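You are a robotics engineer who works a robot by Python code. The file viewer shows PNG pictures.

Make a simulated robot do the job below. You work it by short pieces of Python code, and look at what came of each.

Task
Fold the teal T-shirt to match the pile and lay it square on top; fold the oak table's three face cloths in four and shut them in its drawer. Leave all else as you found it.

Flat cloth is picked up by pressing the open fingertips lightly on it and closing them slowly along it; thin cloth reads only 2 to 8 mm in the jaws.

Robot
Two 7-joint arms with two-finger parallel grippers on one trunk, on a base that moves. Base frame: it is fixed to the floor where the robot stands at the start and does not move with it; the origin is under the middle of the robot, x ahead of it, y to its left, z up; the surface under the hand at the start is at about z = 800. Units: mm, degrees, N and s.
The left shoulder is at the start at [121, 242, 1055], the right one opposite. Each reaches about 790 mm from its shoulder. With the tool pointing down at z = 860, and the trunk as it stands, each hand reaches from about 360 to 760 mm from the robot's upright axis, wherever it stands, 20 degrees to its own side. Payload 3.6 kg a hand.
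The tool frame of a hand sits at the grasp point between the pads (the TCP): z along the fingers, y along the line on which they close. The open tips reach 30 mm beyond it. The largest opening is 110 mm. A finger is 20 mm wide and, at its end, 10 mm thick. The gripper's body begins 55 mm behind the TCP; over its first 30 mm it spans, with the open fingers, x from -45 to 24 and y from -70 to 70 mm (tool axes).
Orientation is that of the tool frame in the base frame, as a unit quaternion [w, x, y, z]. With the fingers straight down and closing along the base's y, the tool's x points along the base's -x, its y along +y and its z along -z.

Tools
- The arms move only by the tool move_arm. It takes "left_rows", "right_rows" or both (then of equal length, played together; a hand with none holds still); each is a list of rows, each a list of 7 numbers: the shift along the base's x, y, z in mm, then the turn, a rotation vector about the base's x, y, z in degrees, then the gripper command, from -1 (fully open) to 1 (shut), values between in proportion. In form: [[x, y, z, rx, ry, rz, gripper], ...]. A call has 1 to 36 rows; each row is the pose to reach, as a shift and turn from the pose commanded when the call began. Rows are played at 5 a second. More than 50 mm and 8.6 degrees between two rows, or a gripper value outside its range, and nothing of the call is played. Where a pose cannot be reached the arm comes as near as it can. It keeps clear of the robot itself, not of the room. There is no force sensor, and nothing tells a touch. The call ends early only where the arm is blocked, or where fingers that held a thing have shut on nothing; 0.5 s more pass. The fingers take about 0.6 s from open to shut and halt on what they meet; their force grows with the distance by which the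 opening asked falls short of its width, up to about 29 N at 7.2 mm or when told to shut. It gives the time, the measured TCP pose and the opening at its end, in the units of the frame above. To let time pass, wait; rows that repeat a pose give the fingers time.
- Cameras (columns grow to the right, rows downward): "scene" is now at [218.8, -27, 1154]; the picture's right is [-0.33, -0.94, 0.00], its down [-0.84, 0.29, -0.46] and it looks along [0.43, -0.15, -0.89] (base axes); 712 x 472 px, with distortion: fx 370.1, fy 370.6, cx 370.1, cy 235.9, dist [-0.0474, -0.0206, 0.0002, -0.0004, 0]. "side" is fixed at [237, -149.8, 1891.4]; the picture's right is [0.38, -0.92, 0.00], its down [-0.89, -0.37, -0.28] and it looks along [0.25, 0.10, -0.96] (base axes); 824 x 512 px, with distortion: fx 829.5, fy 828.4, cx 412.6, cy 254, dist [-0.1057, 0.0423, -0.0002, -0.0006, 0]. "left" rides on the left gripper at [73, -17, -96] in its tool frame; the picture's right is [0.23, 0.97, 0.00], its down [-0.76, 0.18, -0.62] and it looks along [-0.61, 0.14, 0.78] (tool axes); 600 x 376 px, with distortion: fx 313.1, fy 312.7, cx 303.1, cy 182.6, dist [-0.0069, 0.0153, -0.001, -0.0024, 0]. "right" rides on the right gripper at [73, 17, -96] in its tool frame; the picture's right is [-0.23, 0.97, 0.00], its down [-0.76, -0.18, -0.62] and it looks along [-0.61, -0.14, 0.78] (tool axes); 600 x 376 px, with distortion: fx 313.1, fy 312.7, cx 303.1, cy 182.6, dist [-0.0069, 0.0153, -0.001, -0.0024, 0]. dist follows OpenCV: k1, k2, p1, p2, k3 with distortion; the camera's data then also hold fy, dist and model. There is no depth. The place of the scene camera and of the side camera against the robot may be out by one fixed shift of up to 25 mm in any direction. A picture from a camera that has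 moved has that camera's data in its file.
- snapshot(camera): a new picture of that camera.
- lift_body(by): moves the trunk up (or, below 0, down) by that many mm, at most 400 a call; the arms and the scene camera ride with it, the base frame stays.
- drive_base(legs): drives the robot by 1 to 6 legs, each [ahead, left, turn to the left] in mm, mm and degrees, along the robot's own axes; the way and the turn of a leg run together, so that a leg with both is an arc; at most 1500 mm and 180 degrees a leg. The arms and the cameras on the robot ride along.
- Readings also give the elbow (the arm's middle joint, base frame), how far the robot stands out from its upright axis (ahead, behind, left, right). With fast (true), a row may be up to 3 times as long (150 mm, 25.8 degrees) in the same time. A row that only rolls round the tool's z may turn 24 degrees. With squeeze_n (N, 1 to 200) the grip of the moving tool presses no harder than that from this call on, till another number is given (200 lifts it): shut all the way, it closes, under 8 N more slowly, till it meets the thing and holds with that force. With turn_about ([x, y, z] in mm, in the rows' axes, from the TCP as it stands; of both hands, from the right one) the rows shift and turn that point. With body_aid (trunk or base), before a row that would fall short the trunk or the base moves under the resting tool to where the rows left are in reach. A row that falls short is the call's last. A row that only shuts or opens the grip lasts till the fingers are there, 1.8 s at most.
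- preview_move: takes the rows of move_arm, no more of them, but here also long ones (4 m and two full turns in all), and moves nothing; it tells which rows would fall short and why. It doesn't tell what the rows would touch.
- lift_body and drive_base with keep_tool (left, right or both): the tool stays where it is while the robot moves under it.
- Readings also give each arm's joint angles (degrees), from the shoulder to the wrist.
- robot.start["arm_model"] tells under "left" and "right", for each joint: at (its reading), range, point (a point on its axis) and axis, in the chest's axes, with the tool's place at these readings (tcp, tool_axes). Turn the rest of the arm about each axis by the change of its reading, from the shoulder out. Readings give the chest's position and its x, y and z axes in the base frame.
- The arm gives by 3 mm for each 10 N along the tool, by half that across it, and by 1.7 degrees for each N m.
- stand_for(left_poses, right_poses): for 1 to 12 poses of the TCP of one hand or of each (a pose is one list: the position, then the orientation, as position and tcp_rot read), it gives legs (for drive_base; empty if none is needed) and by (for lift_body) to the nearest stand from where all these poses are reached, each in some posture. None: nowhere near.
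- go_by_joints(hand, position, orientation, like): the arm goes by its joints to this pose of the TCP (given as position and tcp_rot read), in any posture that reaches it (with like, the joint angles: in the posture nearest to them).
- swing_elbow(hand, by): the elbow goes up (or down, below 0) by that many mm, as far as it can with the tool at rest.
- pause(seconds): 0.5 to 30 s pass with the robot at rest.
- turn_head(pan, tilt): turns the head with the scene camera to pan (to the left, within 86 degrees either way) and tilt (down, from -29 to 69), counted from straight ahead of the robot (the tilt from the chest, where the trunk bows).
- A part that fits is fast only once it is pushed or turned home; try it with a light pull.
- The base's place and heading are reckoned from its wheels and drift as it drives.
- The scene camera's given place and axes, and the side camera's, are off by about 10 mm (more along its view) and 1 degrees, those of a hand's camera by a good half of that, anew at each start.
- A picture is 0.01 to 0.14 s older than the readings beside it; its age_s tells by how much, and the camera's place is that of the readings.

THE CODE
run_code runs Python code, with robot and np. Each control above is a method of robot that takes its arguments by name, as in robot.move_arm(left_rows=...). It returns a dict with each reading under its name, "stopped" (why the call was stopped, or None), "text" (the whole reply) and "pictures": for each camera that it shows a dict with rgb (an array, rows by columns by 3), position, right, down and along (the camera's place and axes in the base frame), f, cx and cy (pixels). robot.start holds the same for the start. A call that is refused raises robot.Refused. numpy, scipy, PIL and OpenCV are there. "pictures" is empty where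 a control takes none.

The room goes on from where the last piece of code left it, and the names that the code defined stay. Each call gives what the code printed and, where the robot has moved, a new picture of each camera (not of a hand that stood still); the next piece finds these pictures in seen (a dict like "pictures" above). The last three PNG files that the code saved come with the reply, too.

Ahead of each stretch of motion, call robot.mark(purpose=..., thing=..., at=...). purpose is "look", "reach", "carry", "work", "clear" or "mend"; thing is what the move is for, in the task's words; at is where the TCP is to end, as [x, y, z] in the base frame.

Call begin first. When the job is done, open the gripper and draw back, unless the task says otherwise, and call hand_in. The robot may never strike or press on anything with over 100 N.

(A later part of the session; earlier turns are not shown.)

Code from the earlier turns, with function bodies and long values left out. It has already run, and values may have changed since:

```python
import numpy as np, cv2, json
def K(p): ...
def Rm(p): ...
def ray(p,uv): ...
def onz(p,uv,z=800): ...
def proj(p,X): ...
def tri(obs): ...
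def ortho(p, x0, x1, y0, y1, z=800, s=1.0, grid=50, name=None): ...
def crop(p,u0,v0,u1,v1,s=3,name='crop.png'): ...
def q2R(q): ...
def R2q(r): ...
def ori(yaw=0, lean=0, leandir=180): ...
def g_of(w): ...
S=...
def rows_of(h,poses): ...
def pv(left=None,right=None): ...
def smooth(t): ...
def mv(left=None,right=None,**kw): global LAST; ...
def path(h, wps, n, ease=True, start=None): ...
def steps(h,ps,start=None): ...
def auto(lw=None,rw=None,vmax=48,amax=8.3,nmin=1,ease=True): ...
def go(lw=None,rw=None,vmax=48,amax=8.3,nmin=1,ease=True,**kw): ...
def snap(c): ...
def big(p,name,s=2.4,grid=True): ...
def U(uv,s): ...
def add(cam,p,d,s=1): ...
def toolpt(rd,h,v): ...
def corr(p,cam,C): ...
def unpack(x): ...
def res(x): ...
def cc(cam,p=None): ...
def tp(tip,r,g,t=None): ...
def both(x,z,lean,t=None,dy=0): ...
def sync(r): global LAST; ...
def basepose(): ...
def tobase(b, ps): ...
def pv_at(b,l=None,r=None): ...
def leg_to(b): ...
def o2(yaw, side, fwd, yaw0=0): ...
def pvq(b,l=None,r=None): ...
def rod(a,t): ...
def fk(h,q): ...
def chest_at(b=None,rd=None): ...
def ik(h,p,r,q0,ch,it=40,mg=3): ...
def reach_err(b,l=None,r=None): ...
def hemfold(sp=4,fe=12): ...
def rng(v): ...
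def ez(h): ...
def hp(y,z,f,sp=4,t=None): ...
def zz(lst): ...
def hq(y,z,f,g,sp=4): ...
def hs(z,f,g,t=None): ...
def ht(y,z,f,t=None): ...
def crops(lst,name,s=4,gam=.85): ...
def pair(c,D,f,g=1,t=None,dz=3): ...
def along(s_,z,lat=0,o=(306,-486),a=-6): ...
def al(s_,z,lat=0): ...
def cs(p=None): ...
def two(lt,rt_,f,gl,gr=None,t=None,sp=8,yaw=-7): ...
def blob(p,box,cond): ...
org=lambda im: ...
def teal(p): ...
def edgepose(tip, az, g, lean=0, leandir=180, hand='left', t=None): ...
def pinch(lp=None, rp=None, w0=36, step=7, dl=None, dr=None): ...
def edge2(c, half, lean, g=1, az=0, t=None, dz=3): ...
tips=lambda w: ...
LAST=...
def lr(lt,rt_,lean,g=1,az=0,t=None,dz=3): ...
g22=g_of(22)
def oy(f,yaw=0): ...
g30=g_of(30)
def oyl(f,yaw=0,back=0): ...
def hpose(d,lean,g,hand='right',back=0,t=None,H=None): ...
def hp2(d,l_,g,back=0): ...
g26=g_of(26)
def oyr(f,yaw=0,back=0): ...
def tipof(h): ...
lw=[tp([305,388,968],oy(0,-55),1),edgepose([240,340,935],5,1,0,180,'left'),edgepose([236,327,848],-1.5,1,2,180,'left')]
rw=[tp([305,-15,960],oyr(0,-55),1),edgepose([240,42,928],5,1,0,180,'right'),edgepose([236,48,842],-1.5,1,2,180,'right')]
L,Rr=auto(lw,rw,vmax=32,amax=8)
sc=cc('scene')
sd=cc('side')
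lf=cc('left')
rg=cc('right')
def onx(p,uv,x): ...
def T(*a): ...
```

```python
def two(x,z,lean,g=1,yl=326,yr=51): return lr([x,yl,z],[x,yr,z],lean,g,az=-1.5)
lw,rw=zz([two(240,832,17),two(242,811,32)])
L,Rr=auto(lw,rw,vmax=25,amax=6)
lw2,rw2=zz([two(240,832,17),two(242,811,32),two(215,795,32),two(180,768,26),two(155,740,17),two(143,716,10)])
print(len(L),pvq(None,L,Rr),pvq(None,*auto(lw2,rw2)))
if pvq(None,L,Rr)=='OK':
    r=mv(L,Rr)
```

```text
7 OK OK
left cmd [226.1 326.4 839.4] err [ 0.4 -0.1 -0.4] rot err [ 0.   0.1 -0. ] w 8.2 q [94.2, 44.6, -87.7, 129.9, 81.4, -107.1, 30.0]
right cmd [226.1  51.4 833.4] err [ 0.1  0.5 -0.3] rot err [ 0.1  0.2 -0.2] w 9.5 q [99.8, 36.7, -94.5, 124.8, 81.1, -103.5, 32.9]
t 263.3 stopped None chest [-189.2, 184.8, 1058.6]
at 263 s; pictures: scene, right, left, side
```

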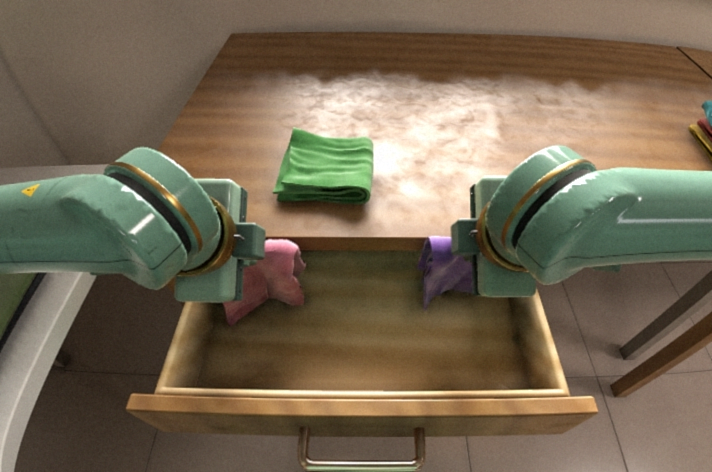

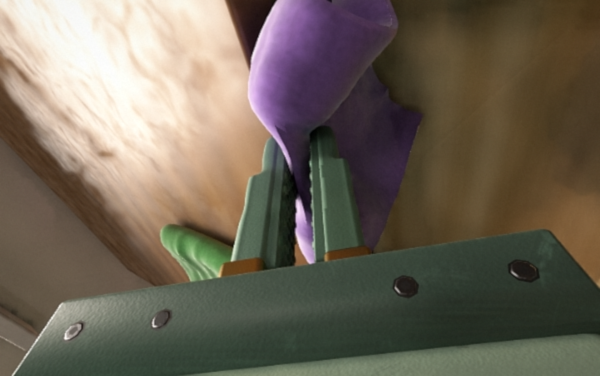

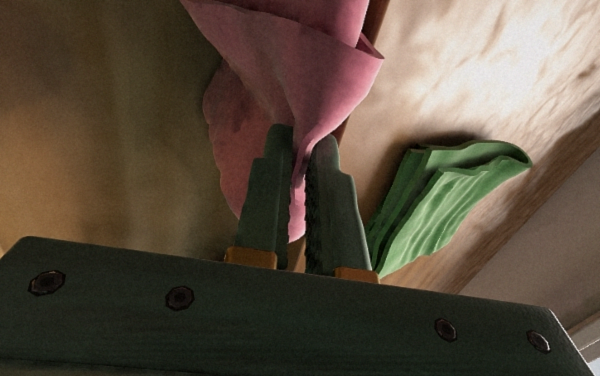

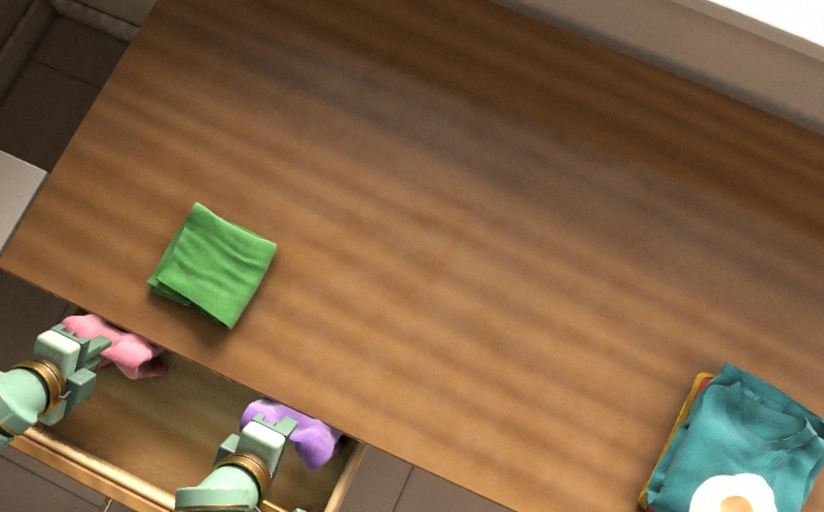

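```python
sc=cc('scene'); sd=cc('side'); lf=cc('left'); rg=cc('right')
crops([(sc,(190,220,330,350)),(sc,(400,220,540,350))],'a.png',s=5,gam=.6)
crops([(lf,(160,0,400,270)),(rg,(220,0,460,270))],'b.png',s=3,gam=.55)
print(T([(sc,(425,308)),(rg,(422,114))]))
for z in (692,700,720): print(z,np.round(onz(sc,[(304,305),(229,324),(425,308),(270,298)],z)).tolist())
for z in (692,700,720): print(z,np.round(onz(lf,[(203,100),(222,58),(222,190)],z)).tolist(),np.round(onz(rg,[(422,114)],z)))
```

```text
(array([222.972,  95.814, 697.411]), array([4., 4.]))
692 [[239.0, 273.0, 692.0], [210.0, 378.0, 692.0], [230.0, 96.0, 692.0], [252.0, 325.0, 692.0]]
700 [[234.0, 272.0, 700.0], [206.0, 375.0, 700.0], [226.0, 97.0, 700.0], [247.0, 323.0, 700.0]]
720 [[223.0, 268.0, 720.0], [196.0, 367.0, 720.0], [215.0, 101.0, 720.0], [235.0, 317.0, 720.0]]
692 [[238.0, 286.0, 692.0], [251.0, 317.0, 692.0], [257.0, 188.0, 692.0]] [[221.  97. 692.]]
700 [[235.0, 290.0, 700.0], [248.0, 320.0, 700.0], [253.0, 196.0, 700.0]] [[218.  92. 700.]]
720 [[229.0, 301.0, 720.0], [240.0, 328.0, 720.0], [245.0, 216.0, 720.0]] [[212.  81. 720.]]
at 263 s; pictures: a.png, b.png
```

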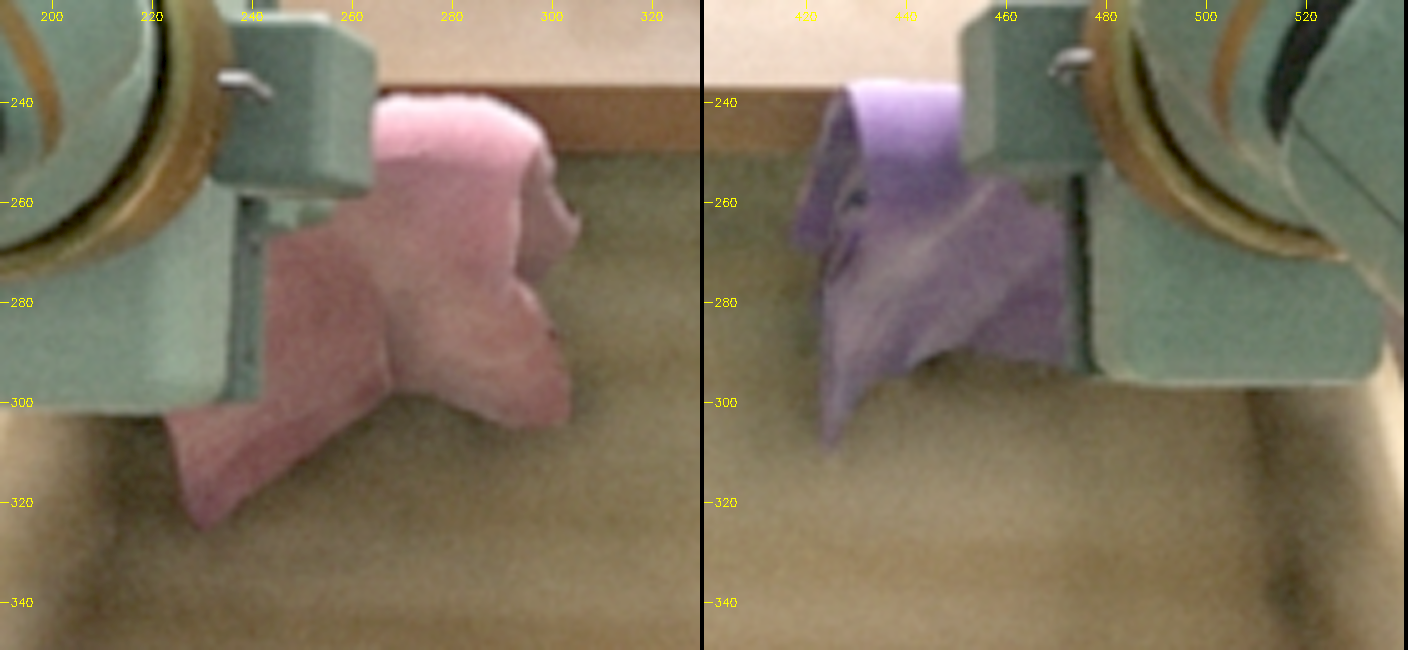

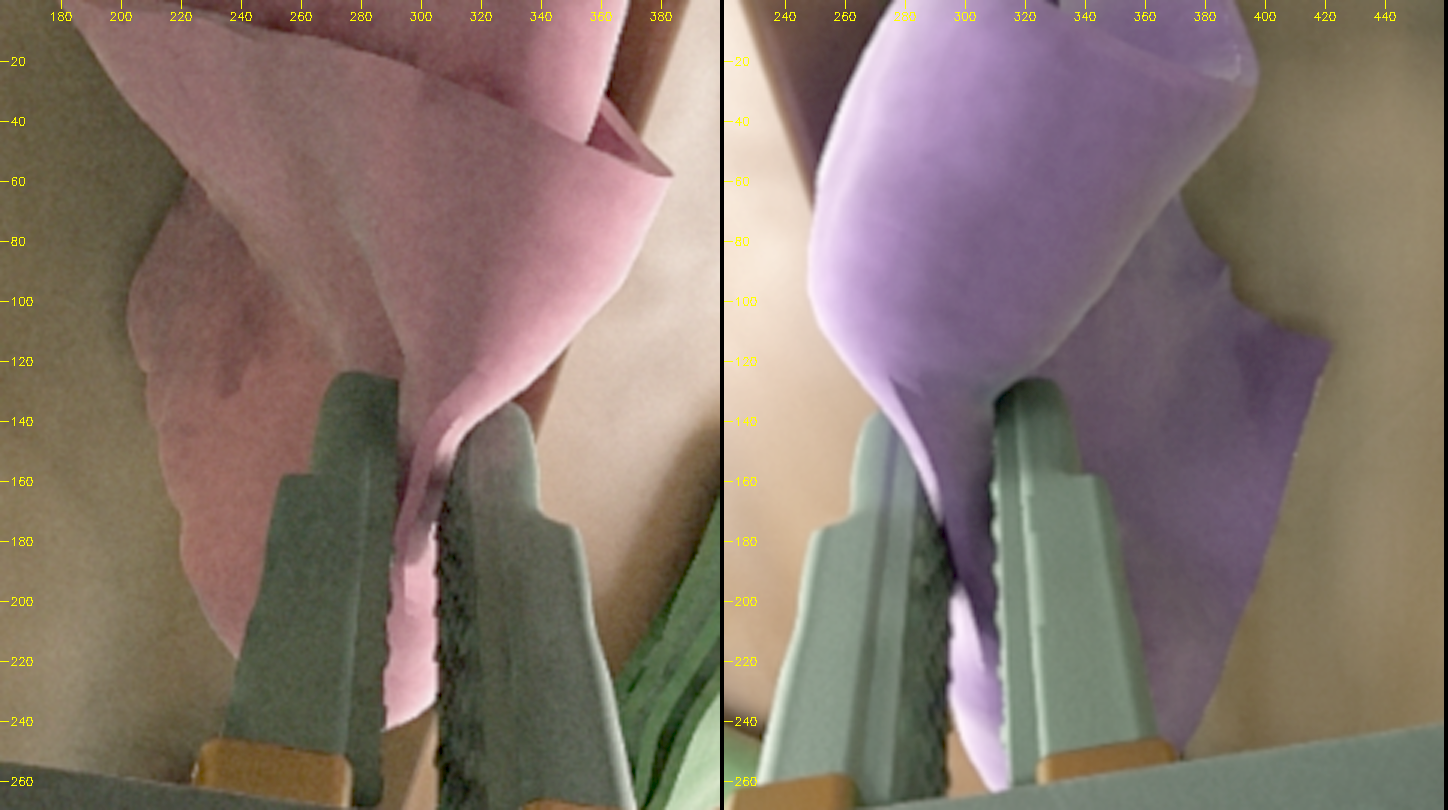

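```python
def two(x,z,lean,g=1,yl=326,yr=51,dx=2.5): return lr([x+dx,yl,z],[x-dx,yr,z],lean,g,az=-1.5)
lw,rw=zz([two(205,805,32,dx=0),two(168,790,28,dx=0),two(145,762,20,dx=1),two(139,736,13),two(141,717,9)])
L,Rr=auto(lw,rw,vmax=22,amax=6)
print(len(L),pvq(None,L,Rr))
if pvq(None,L,Rr)=='OK':
    r=mv(L,Rr)
```

```text
11 OK
left cmd [138.8 326.1 749.6] err [-0.6  0.2  1. ] rot err [-0.1 -0.1  0.1] w 8.2 q [86.1, 44.0, -92.6, 129.4, 91.6, -104.1, 30.4]
right cmd [133.8  51.1 743.6] err [-0.8  1.1  0.4] rot err [-0.1 -0.1  0.1] w 9.2 q [91.2, 36.9, -98.9, 125.6, 90.9, -99.8, 32.1]
t 270.2 stopped None chest [-189.9, 185.3, 1058.9]
at 270 s; pictures: scene, right, left, side
```

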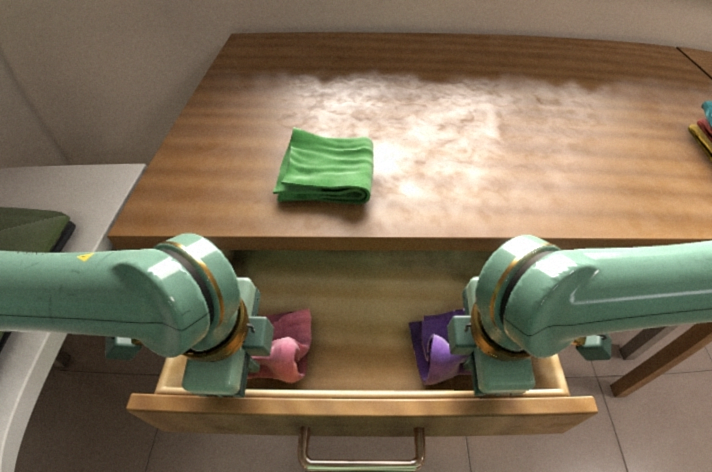

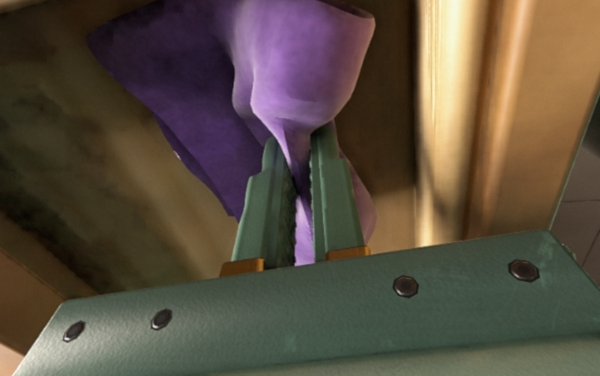

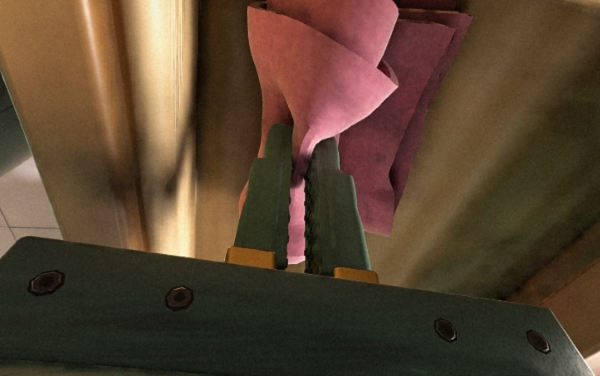

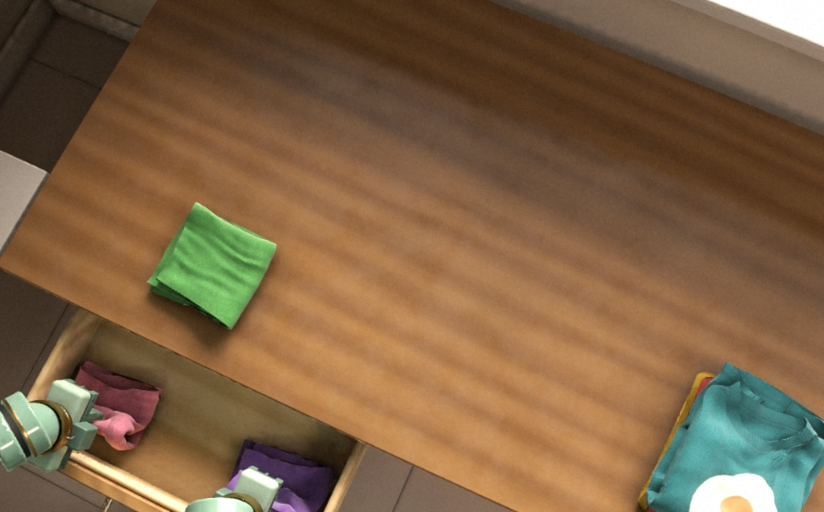

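```python
sc=cc('scene'); sd=cc('side'); lf=cc('left'); rg=cc('right')
crops([(sc,(230,290,330,400)),(sc,(395,290,495,400))],'a.png',s=6,gam=.6)
crops([(lf,(220,0,490,270)),(rg,(70,0,400,270))],'b.png',s=2.5,gam=.55)
crops([(sd,(60,340,180,470)),(sd,(215,420,350,512))],'c.png',s=5,gam=.6)
print(np.round(onz(sd,[(87,361),(162,390),(120,449),(245,440),(333,469)],700)))
print(np.round(onz(sc,[(310,309),(300,382),(409,322),(428,384)],700)))
```

```text
[[225. 389. 700.]
 [231. 264. 700.]
 [130. 283. 700.]
 [213. 121. 700.]
 [224. -12. 700.]]
[[228. 263. 700.]
 [124. 267. 700.]
 [204. 122. 700.]
 [118. 106. 700.]]
at 270 s; pictures: a.png, b.png, c.png
```

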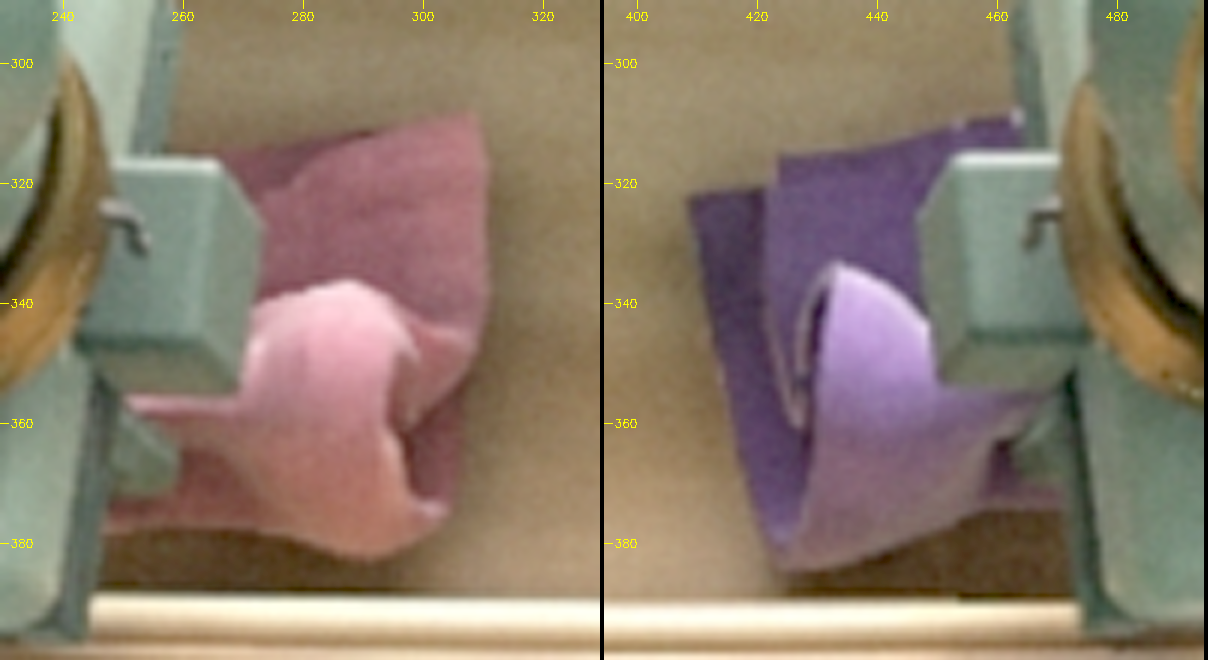

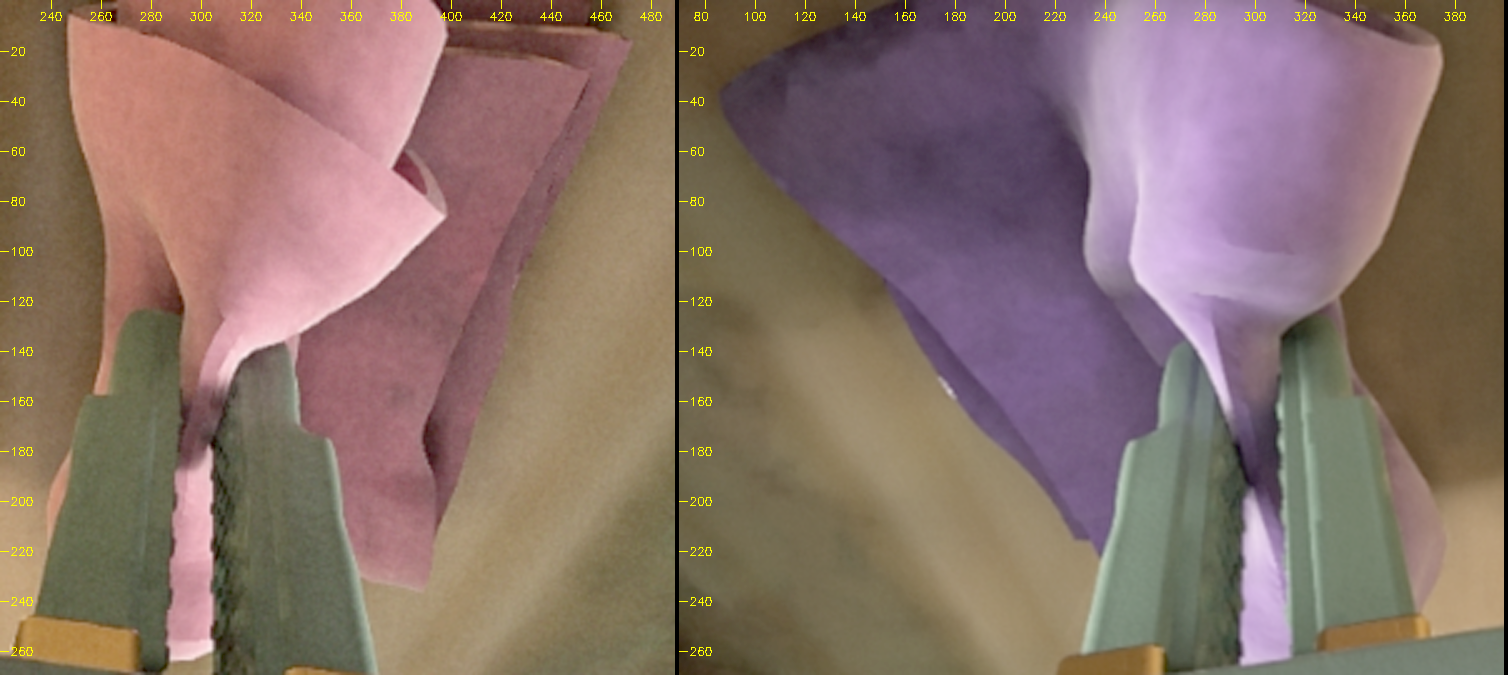

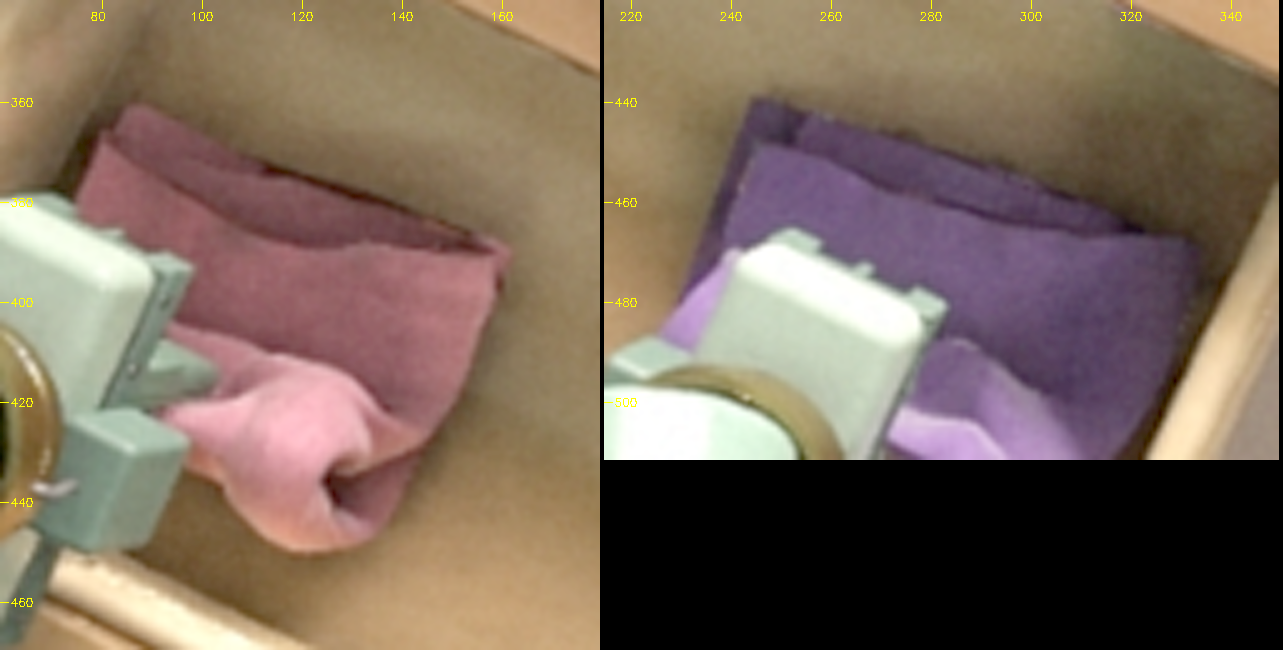

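```python
robot.mark(purpose='clear',thing='pink and purple face cloths',at=[135,326,850])
g20=g_of(20)
seq=[two(138,716,8,g_of(14)),two(135,716,7,g20),two(132,718,5,g20),two(128,725,3,g20),two(125,738,2,g20),two(125,760,2,g20),two(130,790,2,g22),two(140,820,2,g26),two(146,835,2,g30)]
L,Rr=zz(seq)
print(pvq(None,L,Rr))
if pvq(None,L,Rr)=='OK':
    r=mv(L,Rr)
```

```text
OK
left cmd [147.5 326.  868. ] err [ 0.1 -0.3 -0.4] rot err [-0.1 -0.   0. ] w 30.3 q [106.1, 43.7, -88.4, 127.6, 124.4, -110.9, 30.5]
right cmd [142.5  51.  862. ] err [0.1 0.5 0.1] rot err [-0.1 -0.1  0.2] w 30.3 q [109.6, 37.1, -93.4, 124.2, 122.3, -105.7, 29.8]
t 272.7 stopped None chest [-189.1, 185.1, 1058.9]
at 273 s; pictures: scene, right, left, side
```

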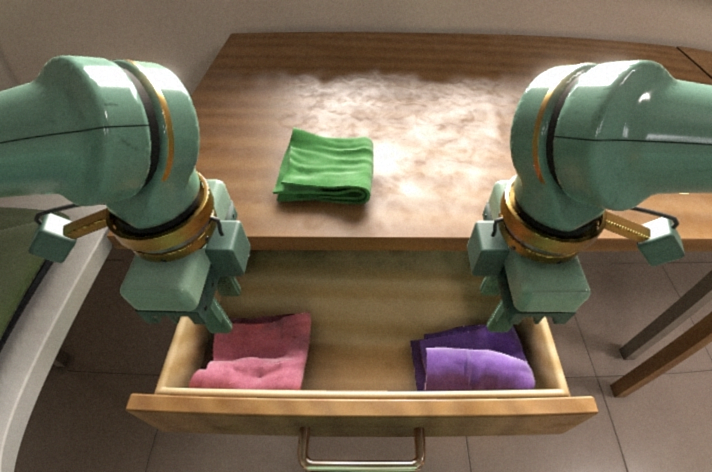

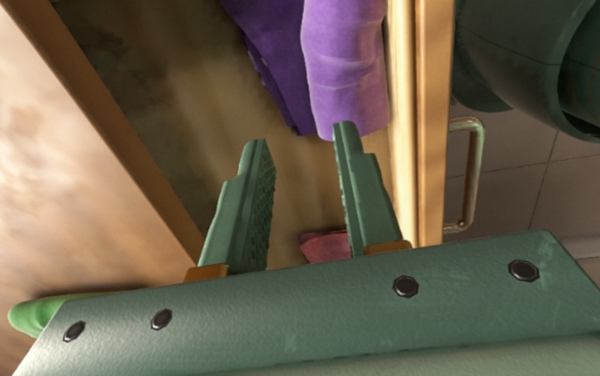

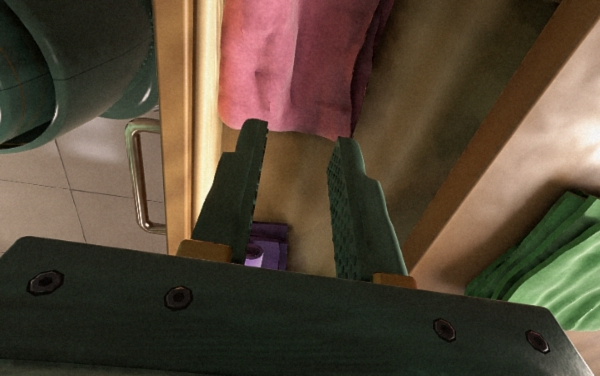

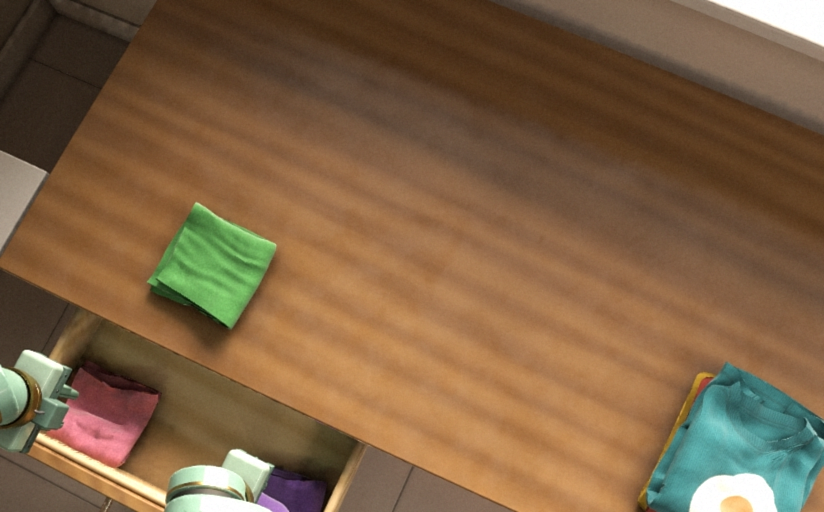

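```python
sc=cc('scene'); sd=cc('side'); lf=cc('left'); rg=cc('right')
crops([(sc,(175,295,325,410)),(sc,(395,295,555,410))],'a.png',s=4.5,gam=.65)
crops([(lf,(225,200,315,290)),(rg,(280,200,370,290))],'b.png',s=7,gam=.55)
crops([(lf,(190,0,410,160)),(rg,(200,0,420,160))],'c.png',s=3.2,gam=.6)
print(np.round(onz(sd,[(84,363),(159,393),(120,466),(326,482)],705)))
print(np.round(onz(sc,[(310,312),(411,341),(418,388)],700)))
```

```text
[[221. 389. 705.]
 [225. 265. 705.]
 [109. 271. 705.]
 [204. -11. 705.]]
[[223. 262. 700.]
 [176. 122. 700.]
 [113. 119. 700.]]
at 273 s; pictures: a.png, b.png, c.png
```

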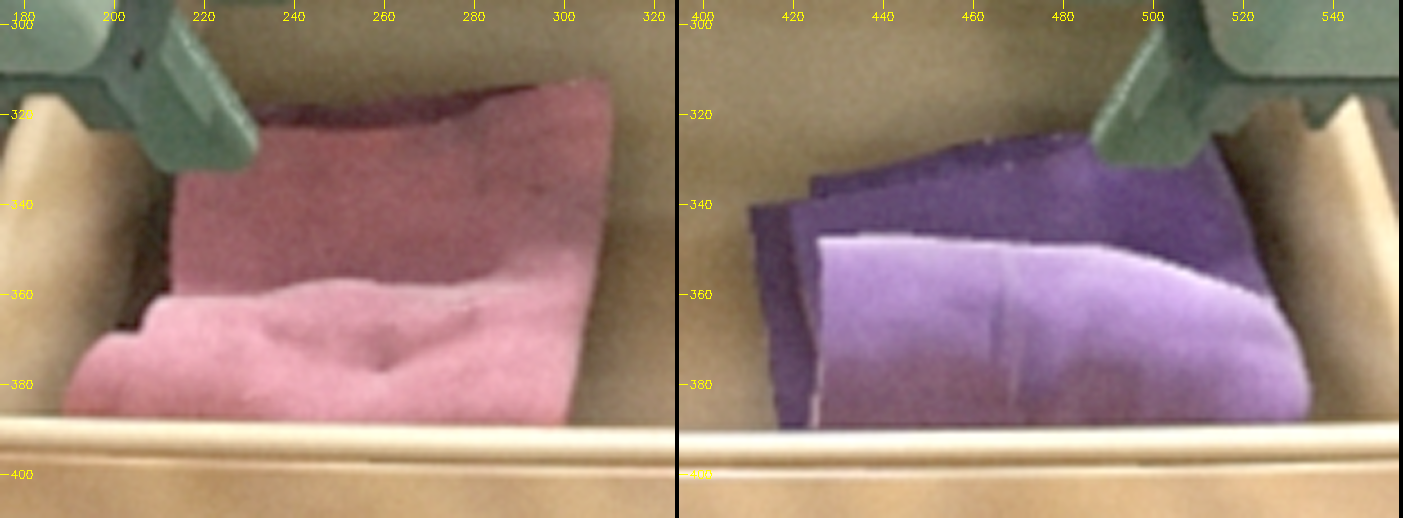

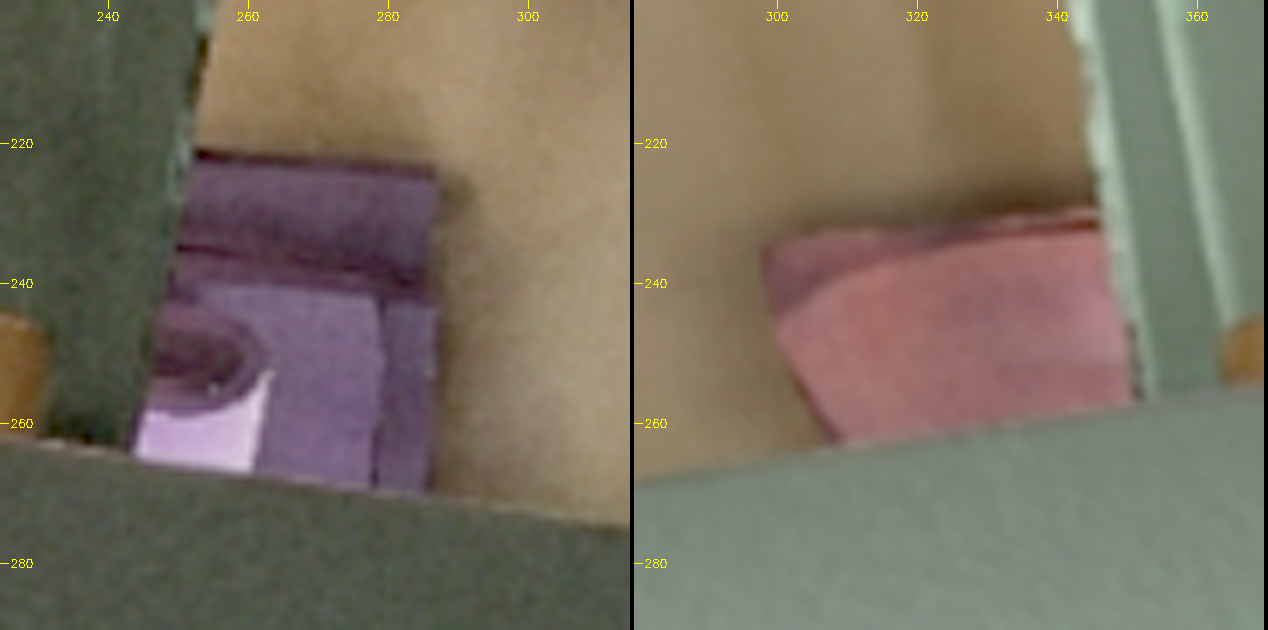

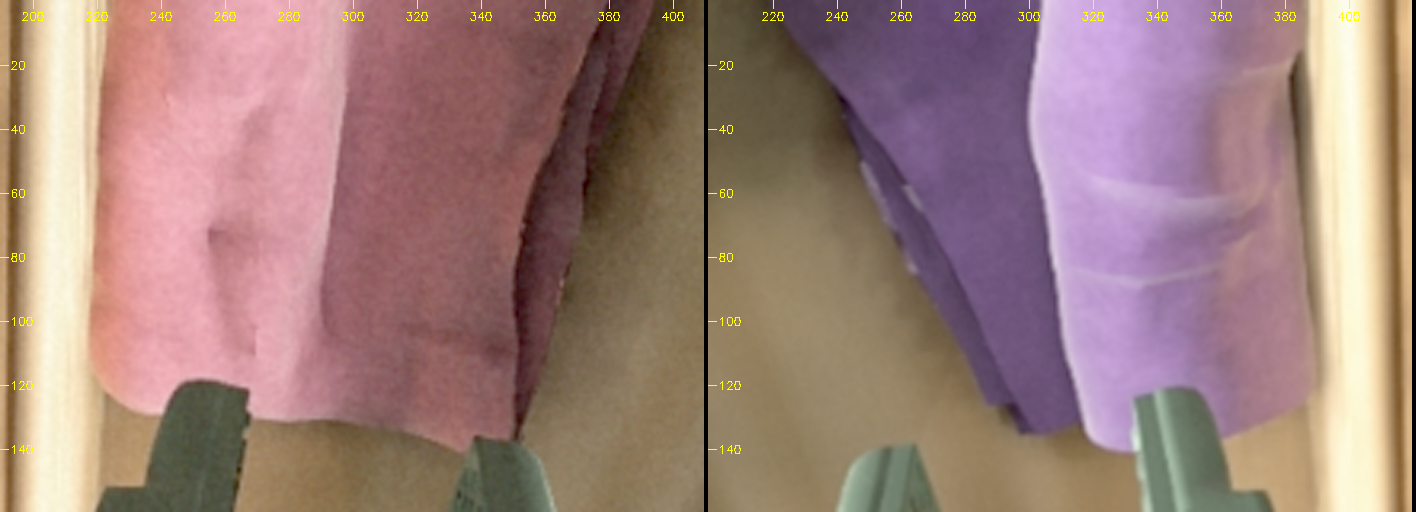

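```python
print('pink dimple',T([(sc,(260,377)),(lf,(255,72))]))
print('pink far corner',T([(sc,(310,312)),(sd,(159,393))]),T([(sc,(310,312)),(rg,(298,235))]))
print('purple bottom corner',T([(sc,(411,341)),(lf,(287,223))]),T([(sc,(411,341)),(lf,(287,223)),(rg,(297,135))]))
print('purple 2nd corner',T([(sc,(424,334)),(lf,(287,243)),(rg,(287,126))]))
print('purple roll corner',T([(sc,(426,348)),(lf,(263,253))]))
print('purple crease',T([(sc,(466,368)),(rg,(340,88))]))
print(np.round(onz(sc,[(465,325),(465,332),(450,335),(510,325)],712)))
print(np.round(onz(sc,[(260,317),(260,322),(260,358)],712)))
# drawer front wall inner top edge, table edge
print(np.round(onz(sc,[(260,388),(470,389)],765)), np.round(onz(sc,[(260,237),(470,238)],804)))
ortho(sc,60,300,-60,430,z=715,s=2.4,name='a.png');
```

```text
pink dimple (array([120.776, 312.043, 726.224]), array([1., 1.]))
pink far corner (array([224.571, 264.662, 698.755]), array([2.3, 2.3])) (array([215.242, 260.502, 698.3  ]), array([7.7, 7.7]))
purple bottom corner (array([177.646, 121.622, 693.475]), array([1.3, 1.3])) (array([175.783, 121.731, 693.647]), array([2.9, 1. , 3.4]))
purple 2nd corner (array([179.073, 103.68 , 708.414]), array([2.8, 0.9, 3.6]))
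purple roll corner (array([151.795, 108.429, 731.543]), array([0.5, 0.5]))
purple crease (array([122.57 ,  65.183, 740.565]), array([0.3, 0.3]))
[[192.  48. 712.]
 [182.  50. 712.]
 [178.  71. 712.]
 [190. -14. 712.]]
[[210. 329. 712.]
 [202. 328. 712.]
 [151. 320. 712.]]
[[ 96. 299. 765.]
 [ 90.  72. 765.]] [[277. 319. 804.]
 [269.  45. 804.]]
at 273 s; pictures: a.png
```

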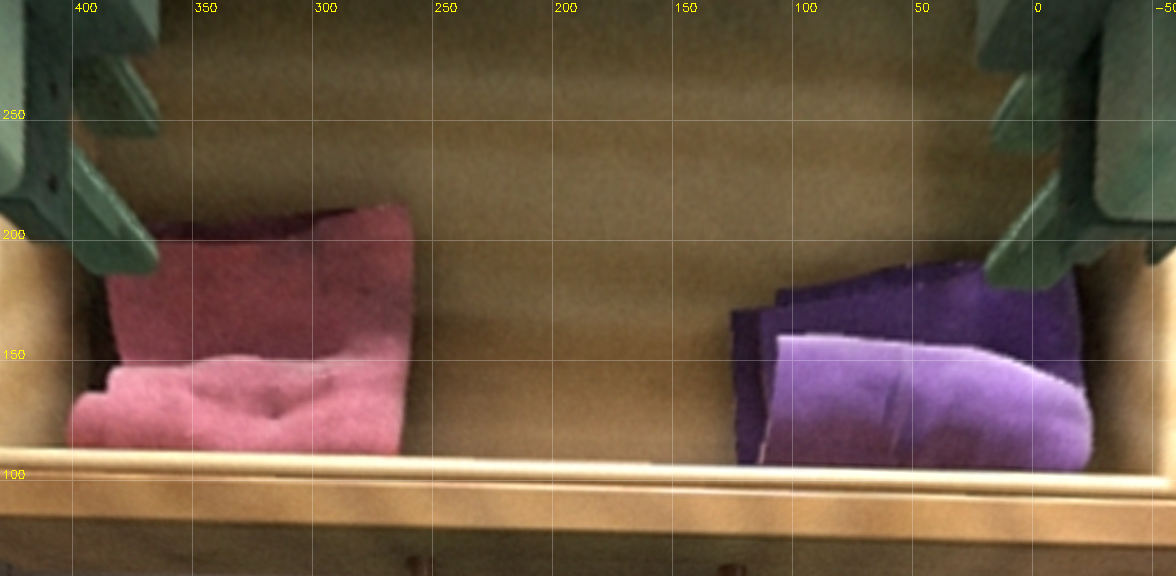

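```python
robot.mark(purpose='mend',thing='pink and purple face cloths',at=[215,52,735])
def tw(xl,xr,z,lean,g=1,yl=325,yr=52): return lr([xl,yl,z],[xr,yr,z],lean,g,az=-1.5)
lw,rw=zz([tw(172,168,775,2,1),tw(176,170,730,2,1),tw(173,165,704,3,1)])
L,Rr=auto(lw,rw,vmax=26,amax=6)
print(len(L),pvq(None,L,Rr))
if pvq(None,L,Rr)=='OK':
    r=mv(L,Rr); print(ez('left'),ez('right'))
```

```text
7 OK
left cmd [171.4 325.  737. ] err [ 0.2  0.3 -0.3] rot err [0.1 0.2 0. ] w 0.0 q [85.1, 41.3, -89.7, 117.4, 98.3, -102.2, 19.7]
right cmd [163.4  52.  731. ] err [-0.1  0.9  0.4] rot err [0.  0.1 0.1] w 0.0 q [90.6, 34.7, -97.0, 114.3, 97.7, -96.8, 21.0]
t 274.5 stopped None chest [-189.3, 185.1, 1059.2]
-0.2588860426371866 0.44111395736274517
at 274 s; pictures: scene, right, left, side
```

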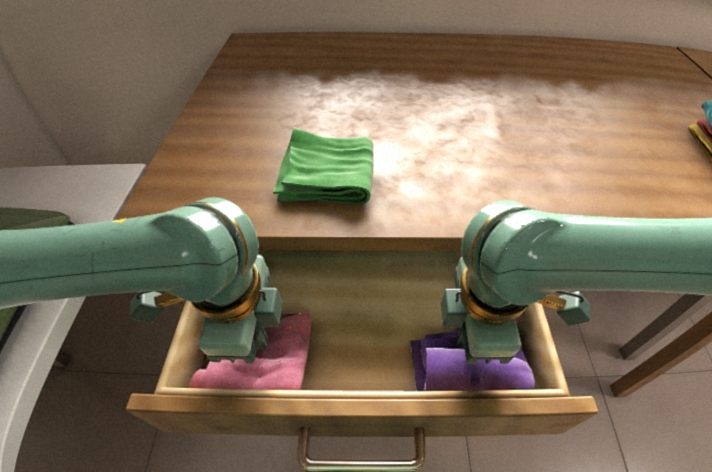

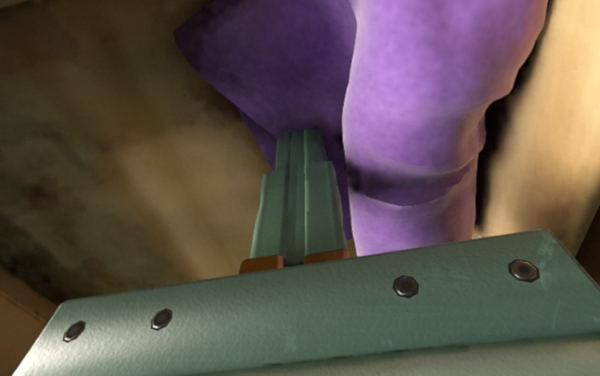

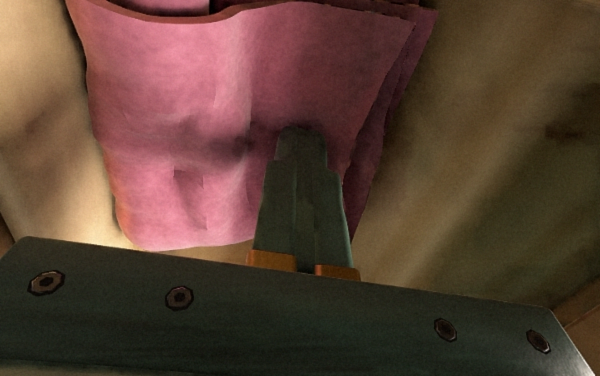

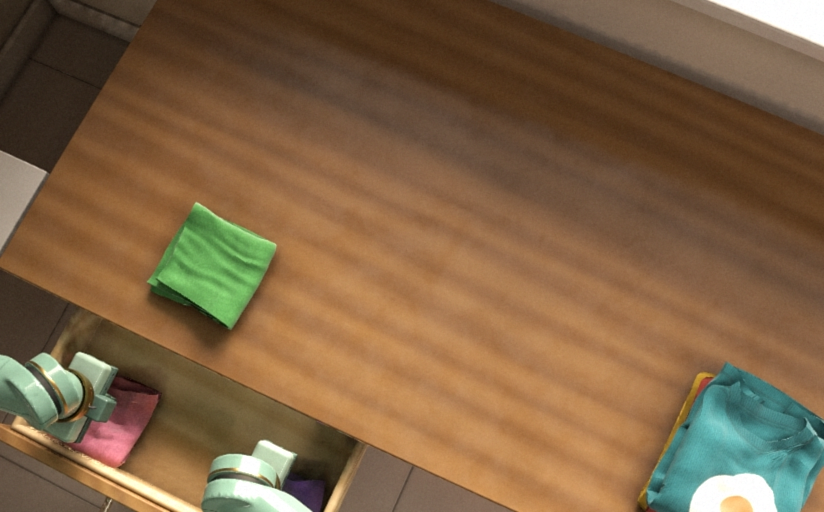

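```python
L=[(S['left']['p']+[0,0,-4],S['left']['r'],1)]; Rr=[(S['right']['p']+[0,0,-3],S['right']['r'],1)]
r=mv(L,Rr); print(ez('left'),ez('right'))
```

```text
left cmd [171.4 325.  733. ] err [ 0.7 -0.   0.8] rot err [0.  0.1 0.1] w 0.0 q [84.7, 41.2, -89.7, 117.1, 97.6, -101.8, 19.4]
right cmd [163.4  52.  728. ] err [0.3 1.  1.2] rot err [0.  0.1 0.1] w 0.0 q [90.3, 34.6, -97.0, 114.0, 97.4, -96.5, 20.8]
t 275.0 stopped None chest [-189.8, 185.0, 1059.1]
0.8411139573627224 1.2411139573628134
at 275 s; pictures: scene, side
```

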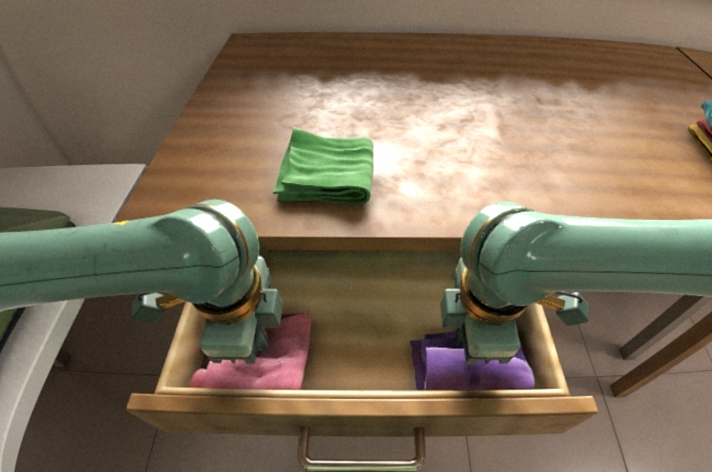

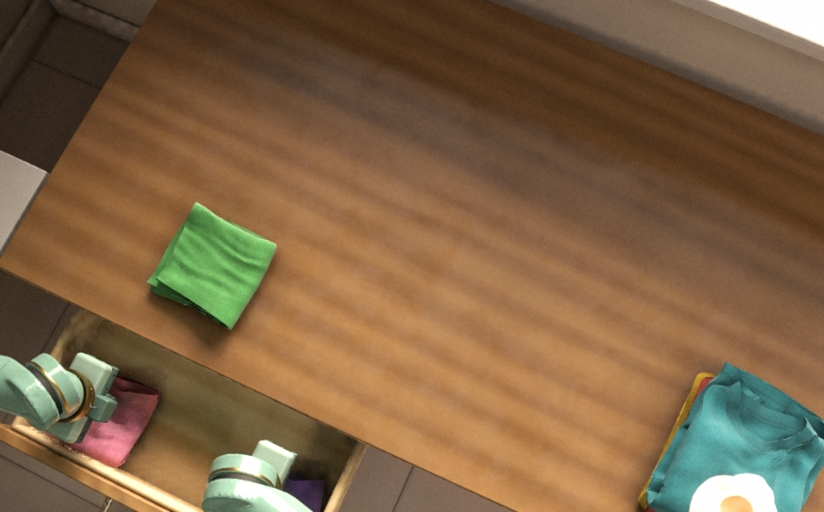

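```python
def tw2(xl,xr,dzz,lean,g=1,yl=325,yr=52):
    c=10*np.sin(np.radians(lean))-0.5
    return (edgepose([xl,yl,703+c+dzz],-1.5,g,lean,178.5,'left'),edgepose([xr,yr,698+c+dzz],-1.5,g,lean,178.5,'right'))
sc0=seen['scene']; lf0=snap('left'); rg0=snap('right')
L,Rr=zz([tw2(177,169,0,4),tw2(184,176,0,6),tw2(191,183,0,8)])
r=mv(L,Rr); print(ez('left'),ez('right'))
```

```text
left cmd [186.8 325.1 733.6] err [-0.1  0.2  0.5] rot err [-0.1  0.2 -0. ] w 0.0 q [84.0, 41.5, -89.2, 117.4, 92.0, -100.7, 19.1]
right cmd [178.8  52.1 728.6] err [-0.7  0.5  1.3] rot err [0.  0.1 0.1] w 0.0 q [90.0, 34.7, -96.8, 114.3, 91.8, -95.9, 21.4]
t 276.1 stopped None chest [-189.8, 184.9, 1059.0]
0.5002269281521876 1.3002269281521421
at 276 s; pictures: scene, right, left, side
```

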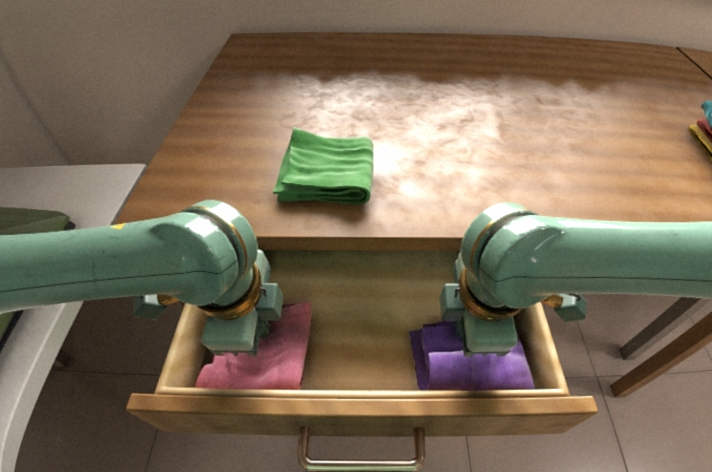

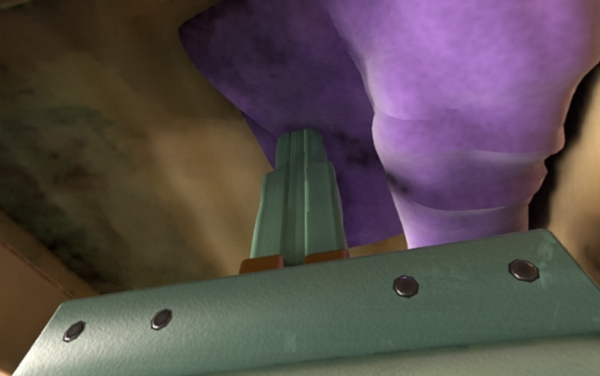

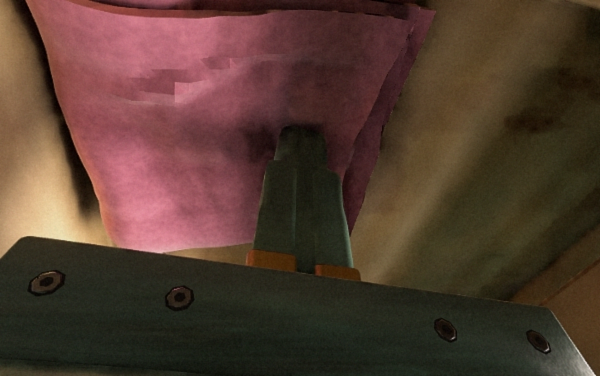

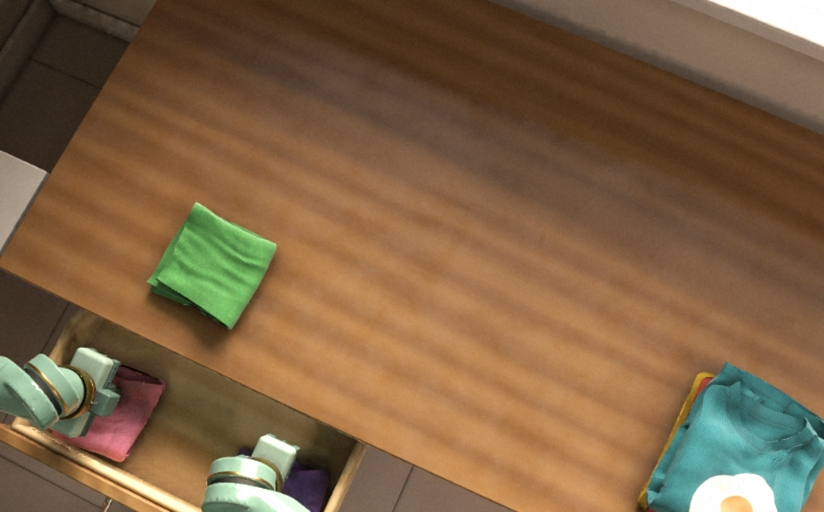

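```python
sc=cc('scene')
crops([(sc0,(240,290,330,400)),(sc,(240,290,330,400)),(sc0,(395,290,485,400)),(sc,(395,290,485,400))],'a.png',s=4,gam=.6)
crops([(lf0,(260,0,470,260)),(seen['left'],(260,0,470,260))],'b.png',s=3,gam=.55)
crops([(rg0,(150,0,400,260)),(seen['right'],(150,0,400,260))],'c.png',s=3,gam=.55)
```

```text
at 276 s; pictures: a.png, b.png, c.png
```

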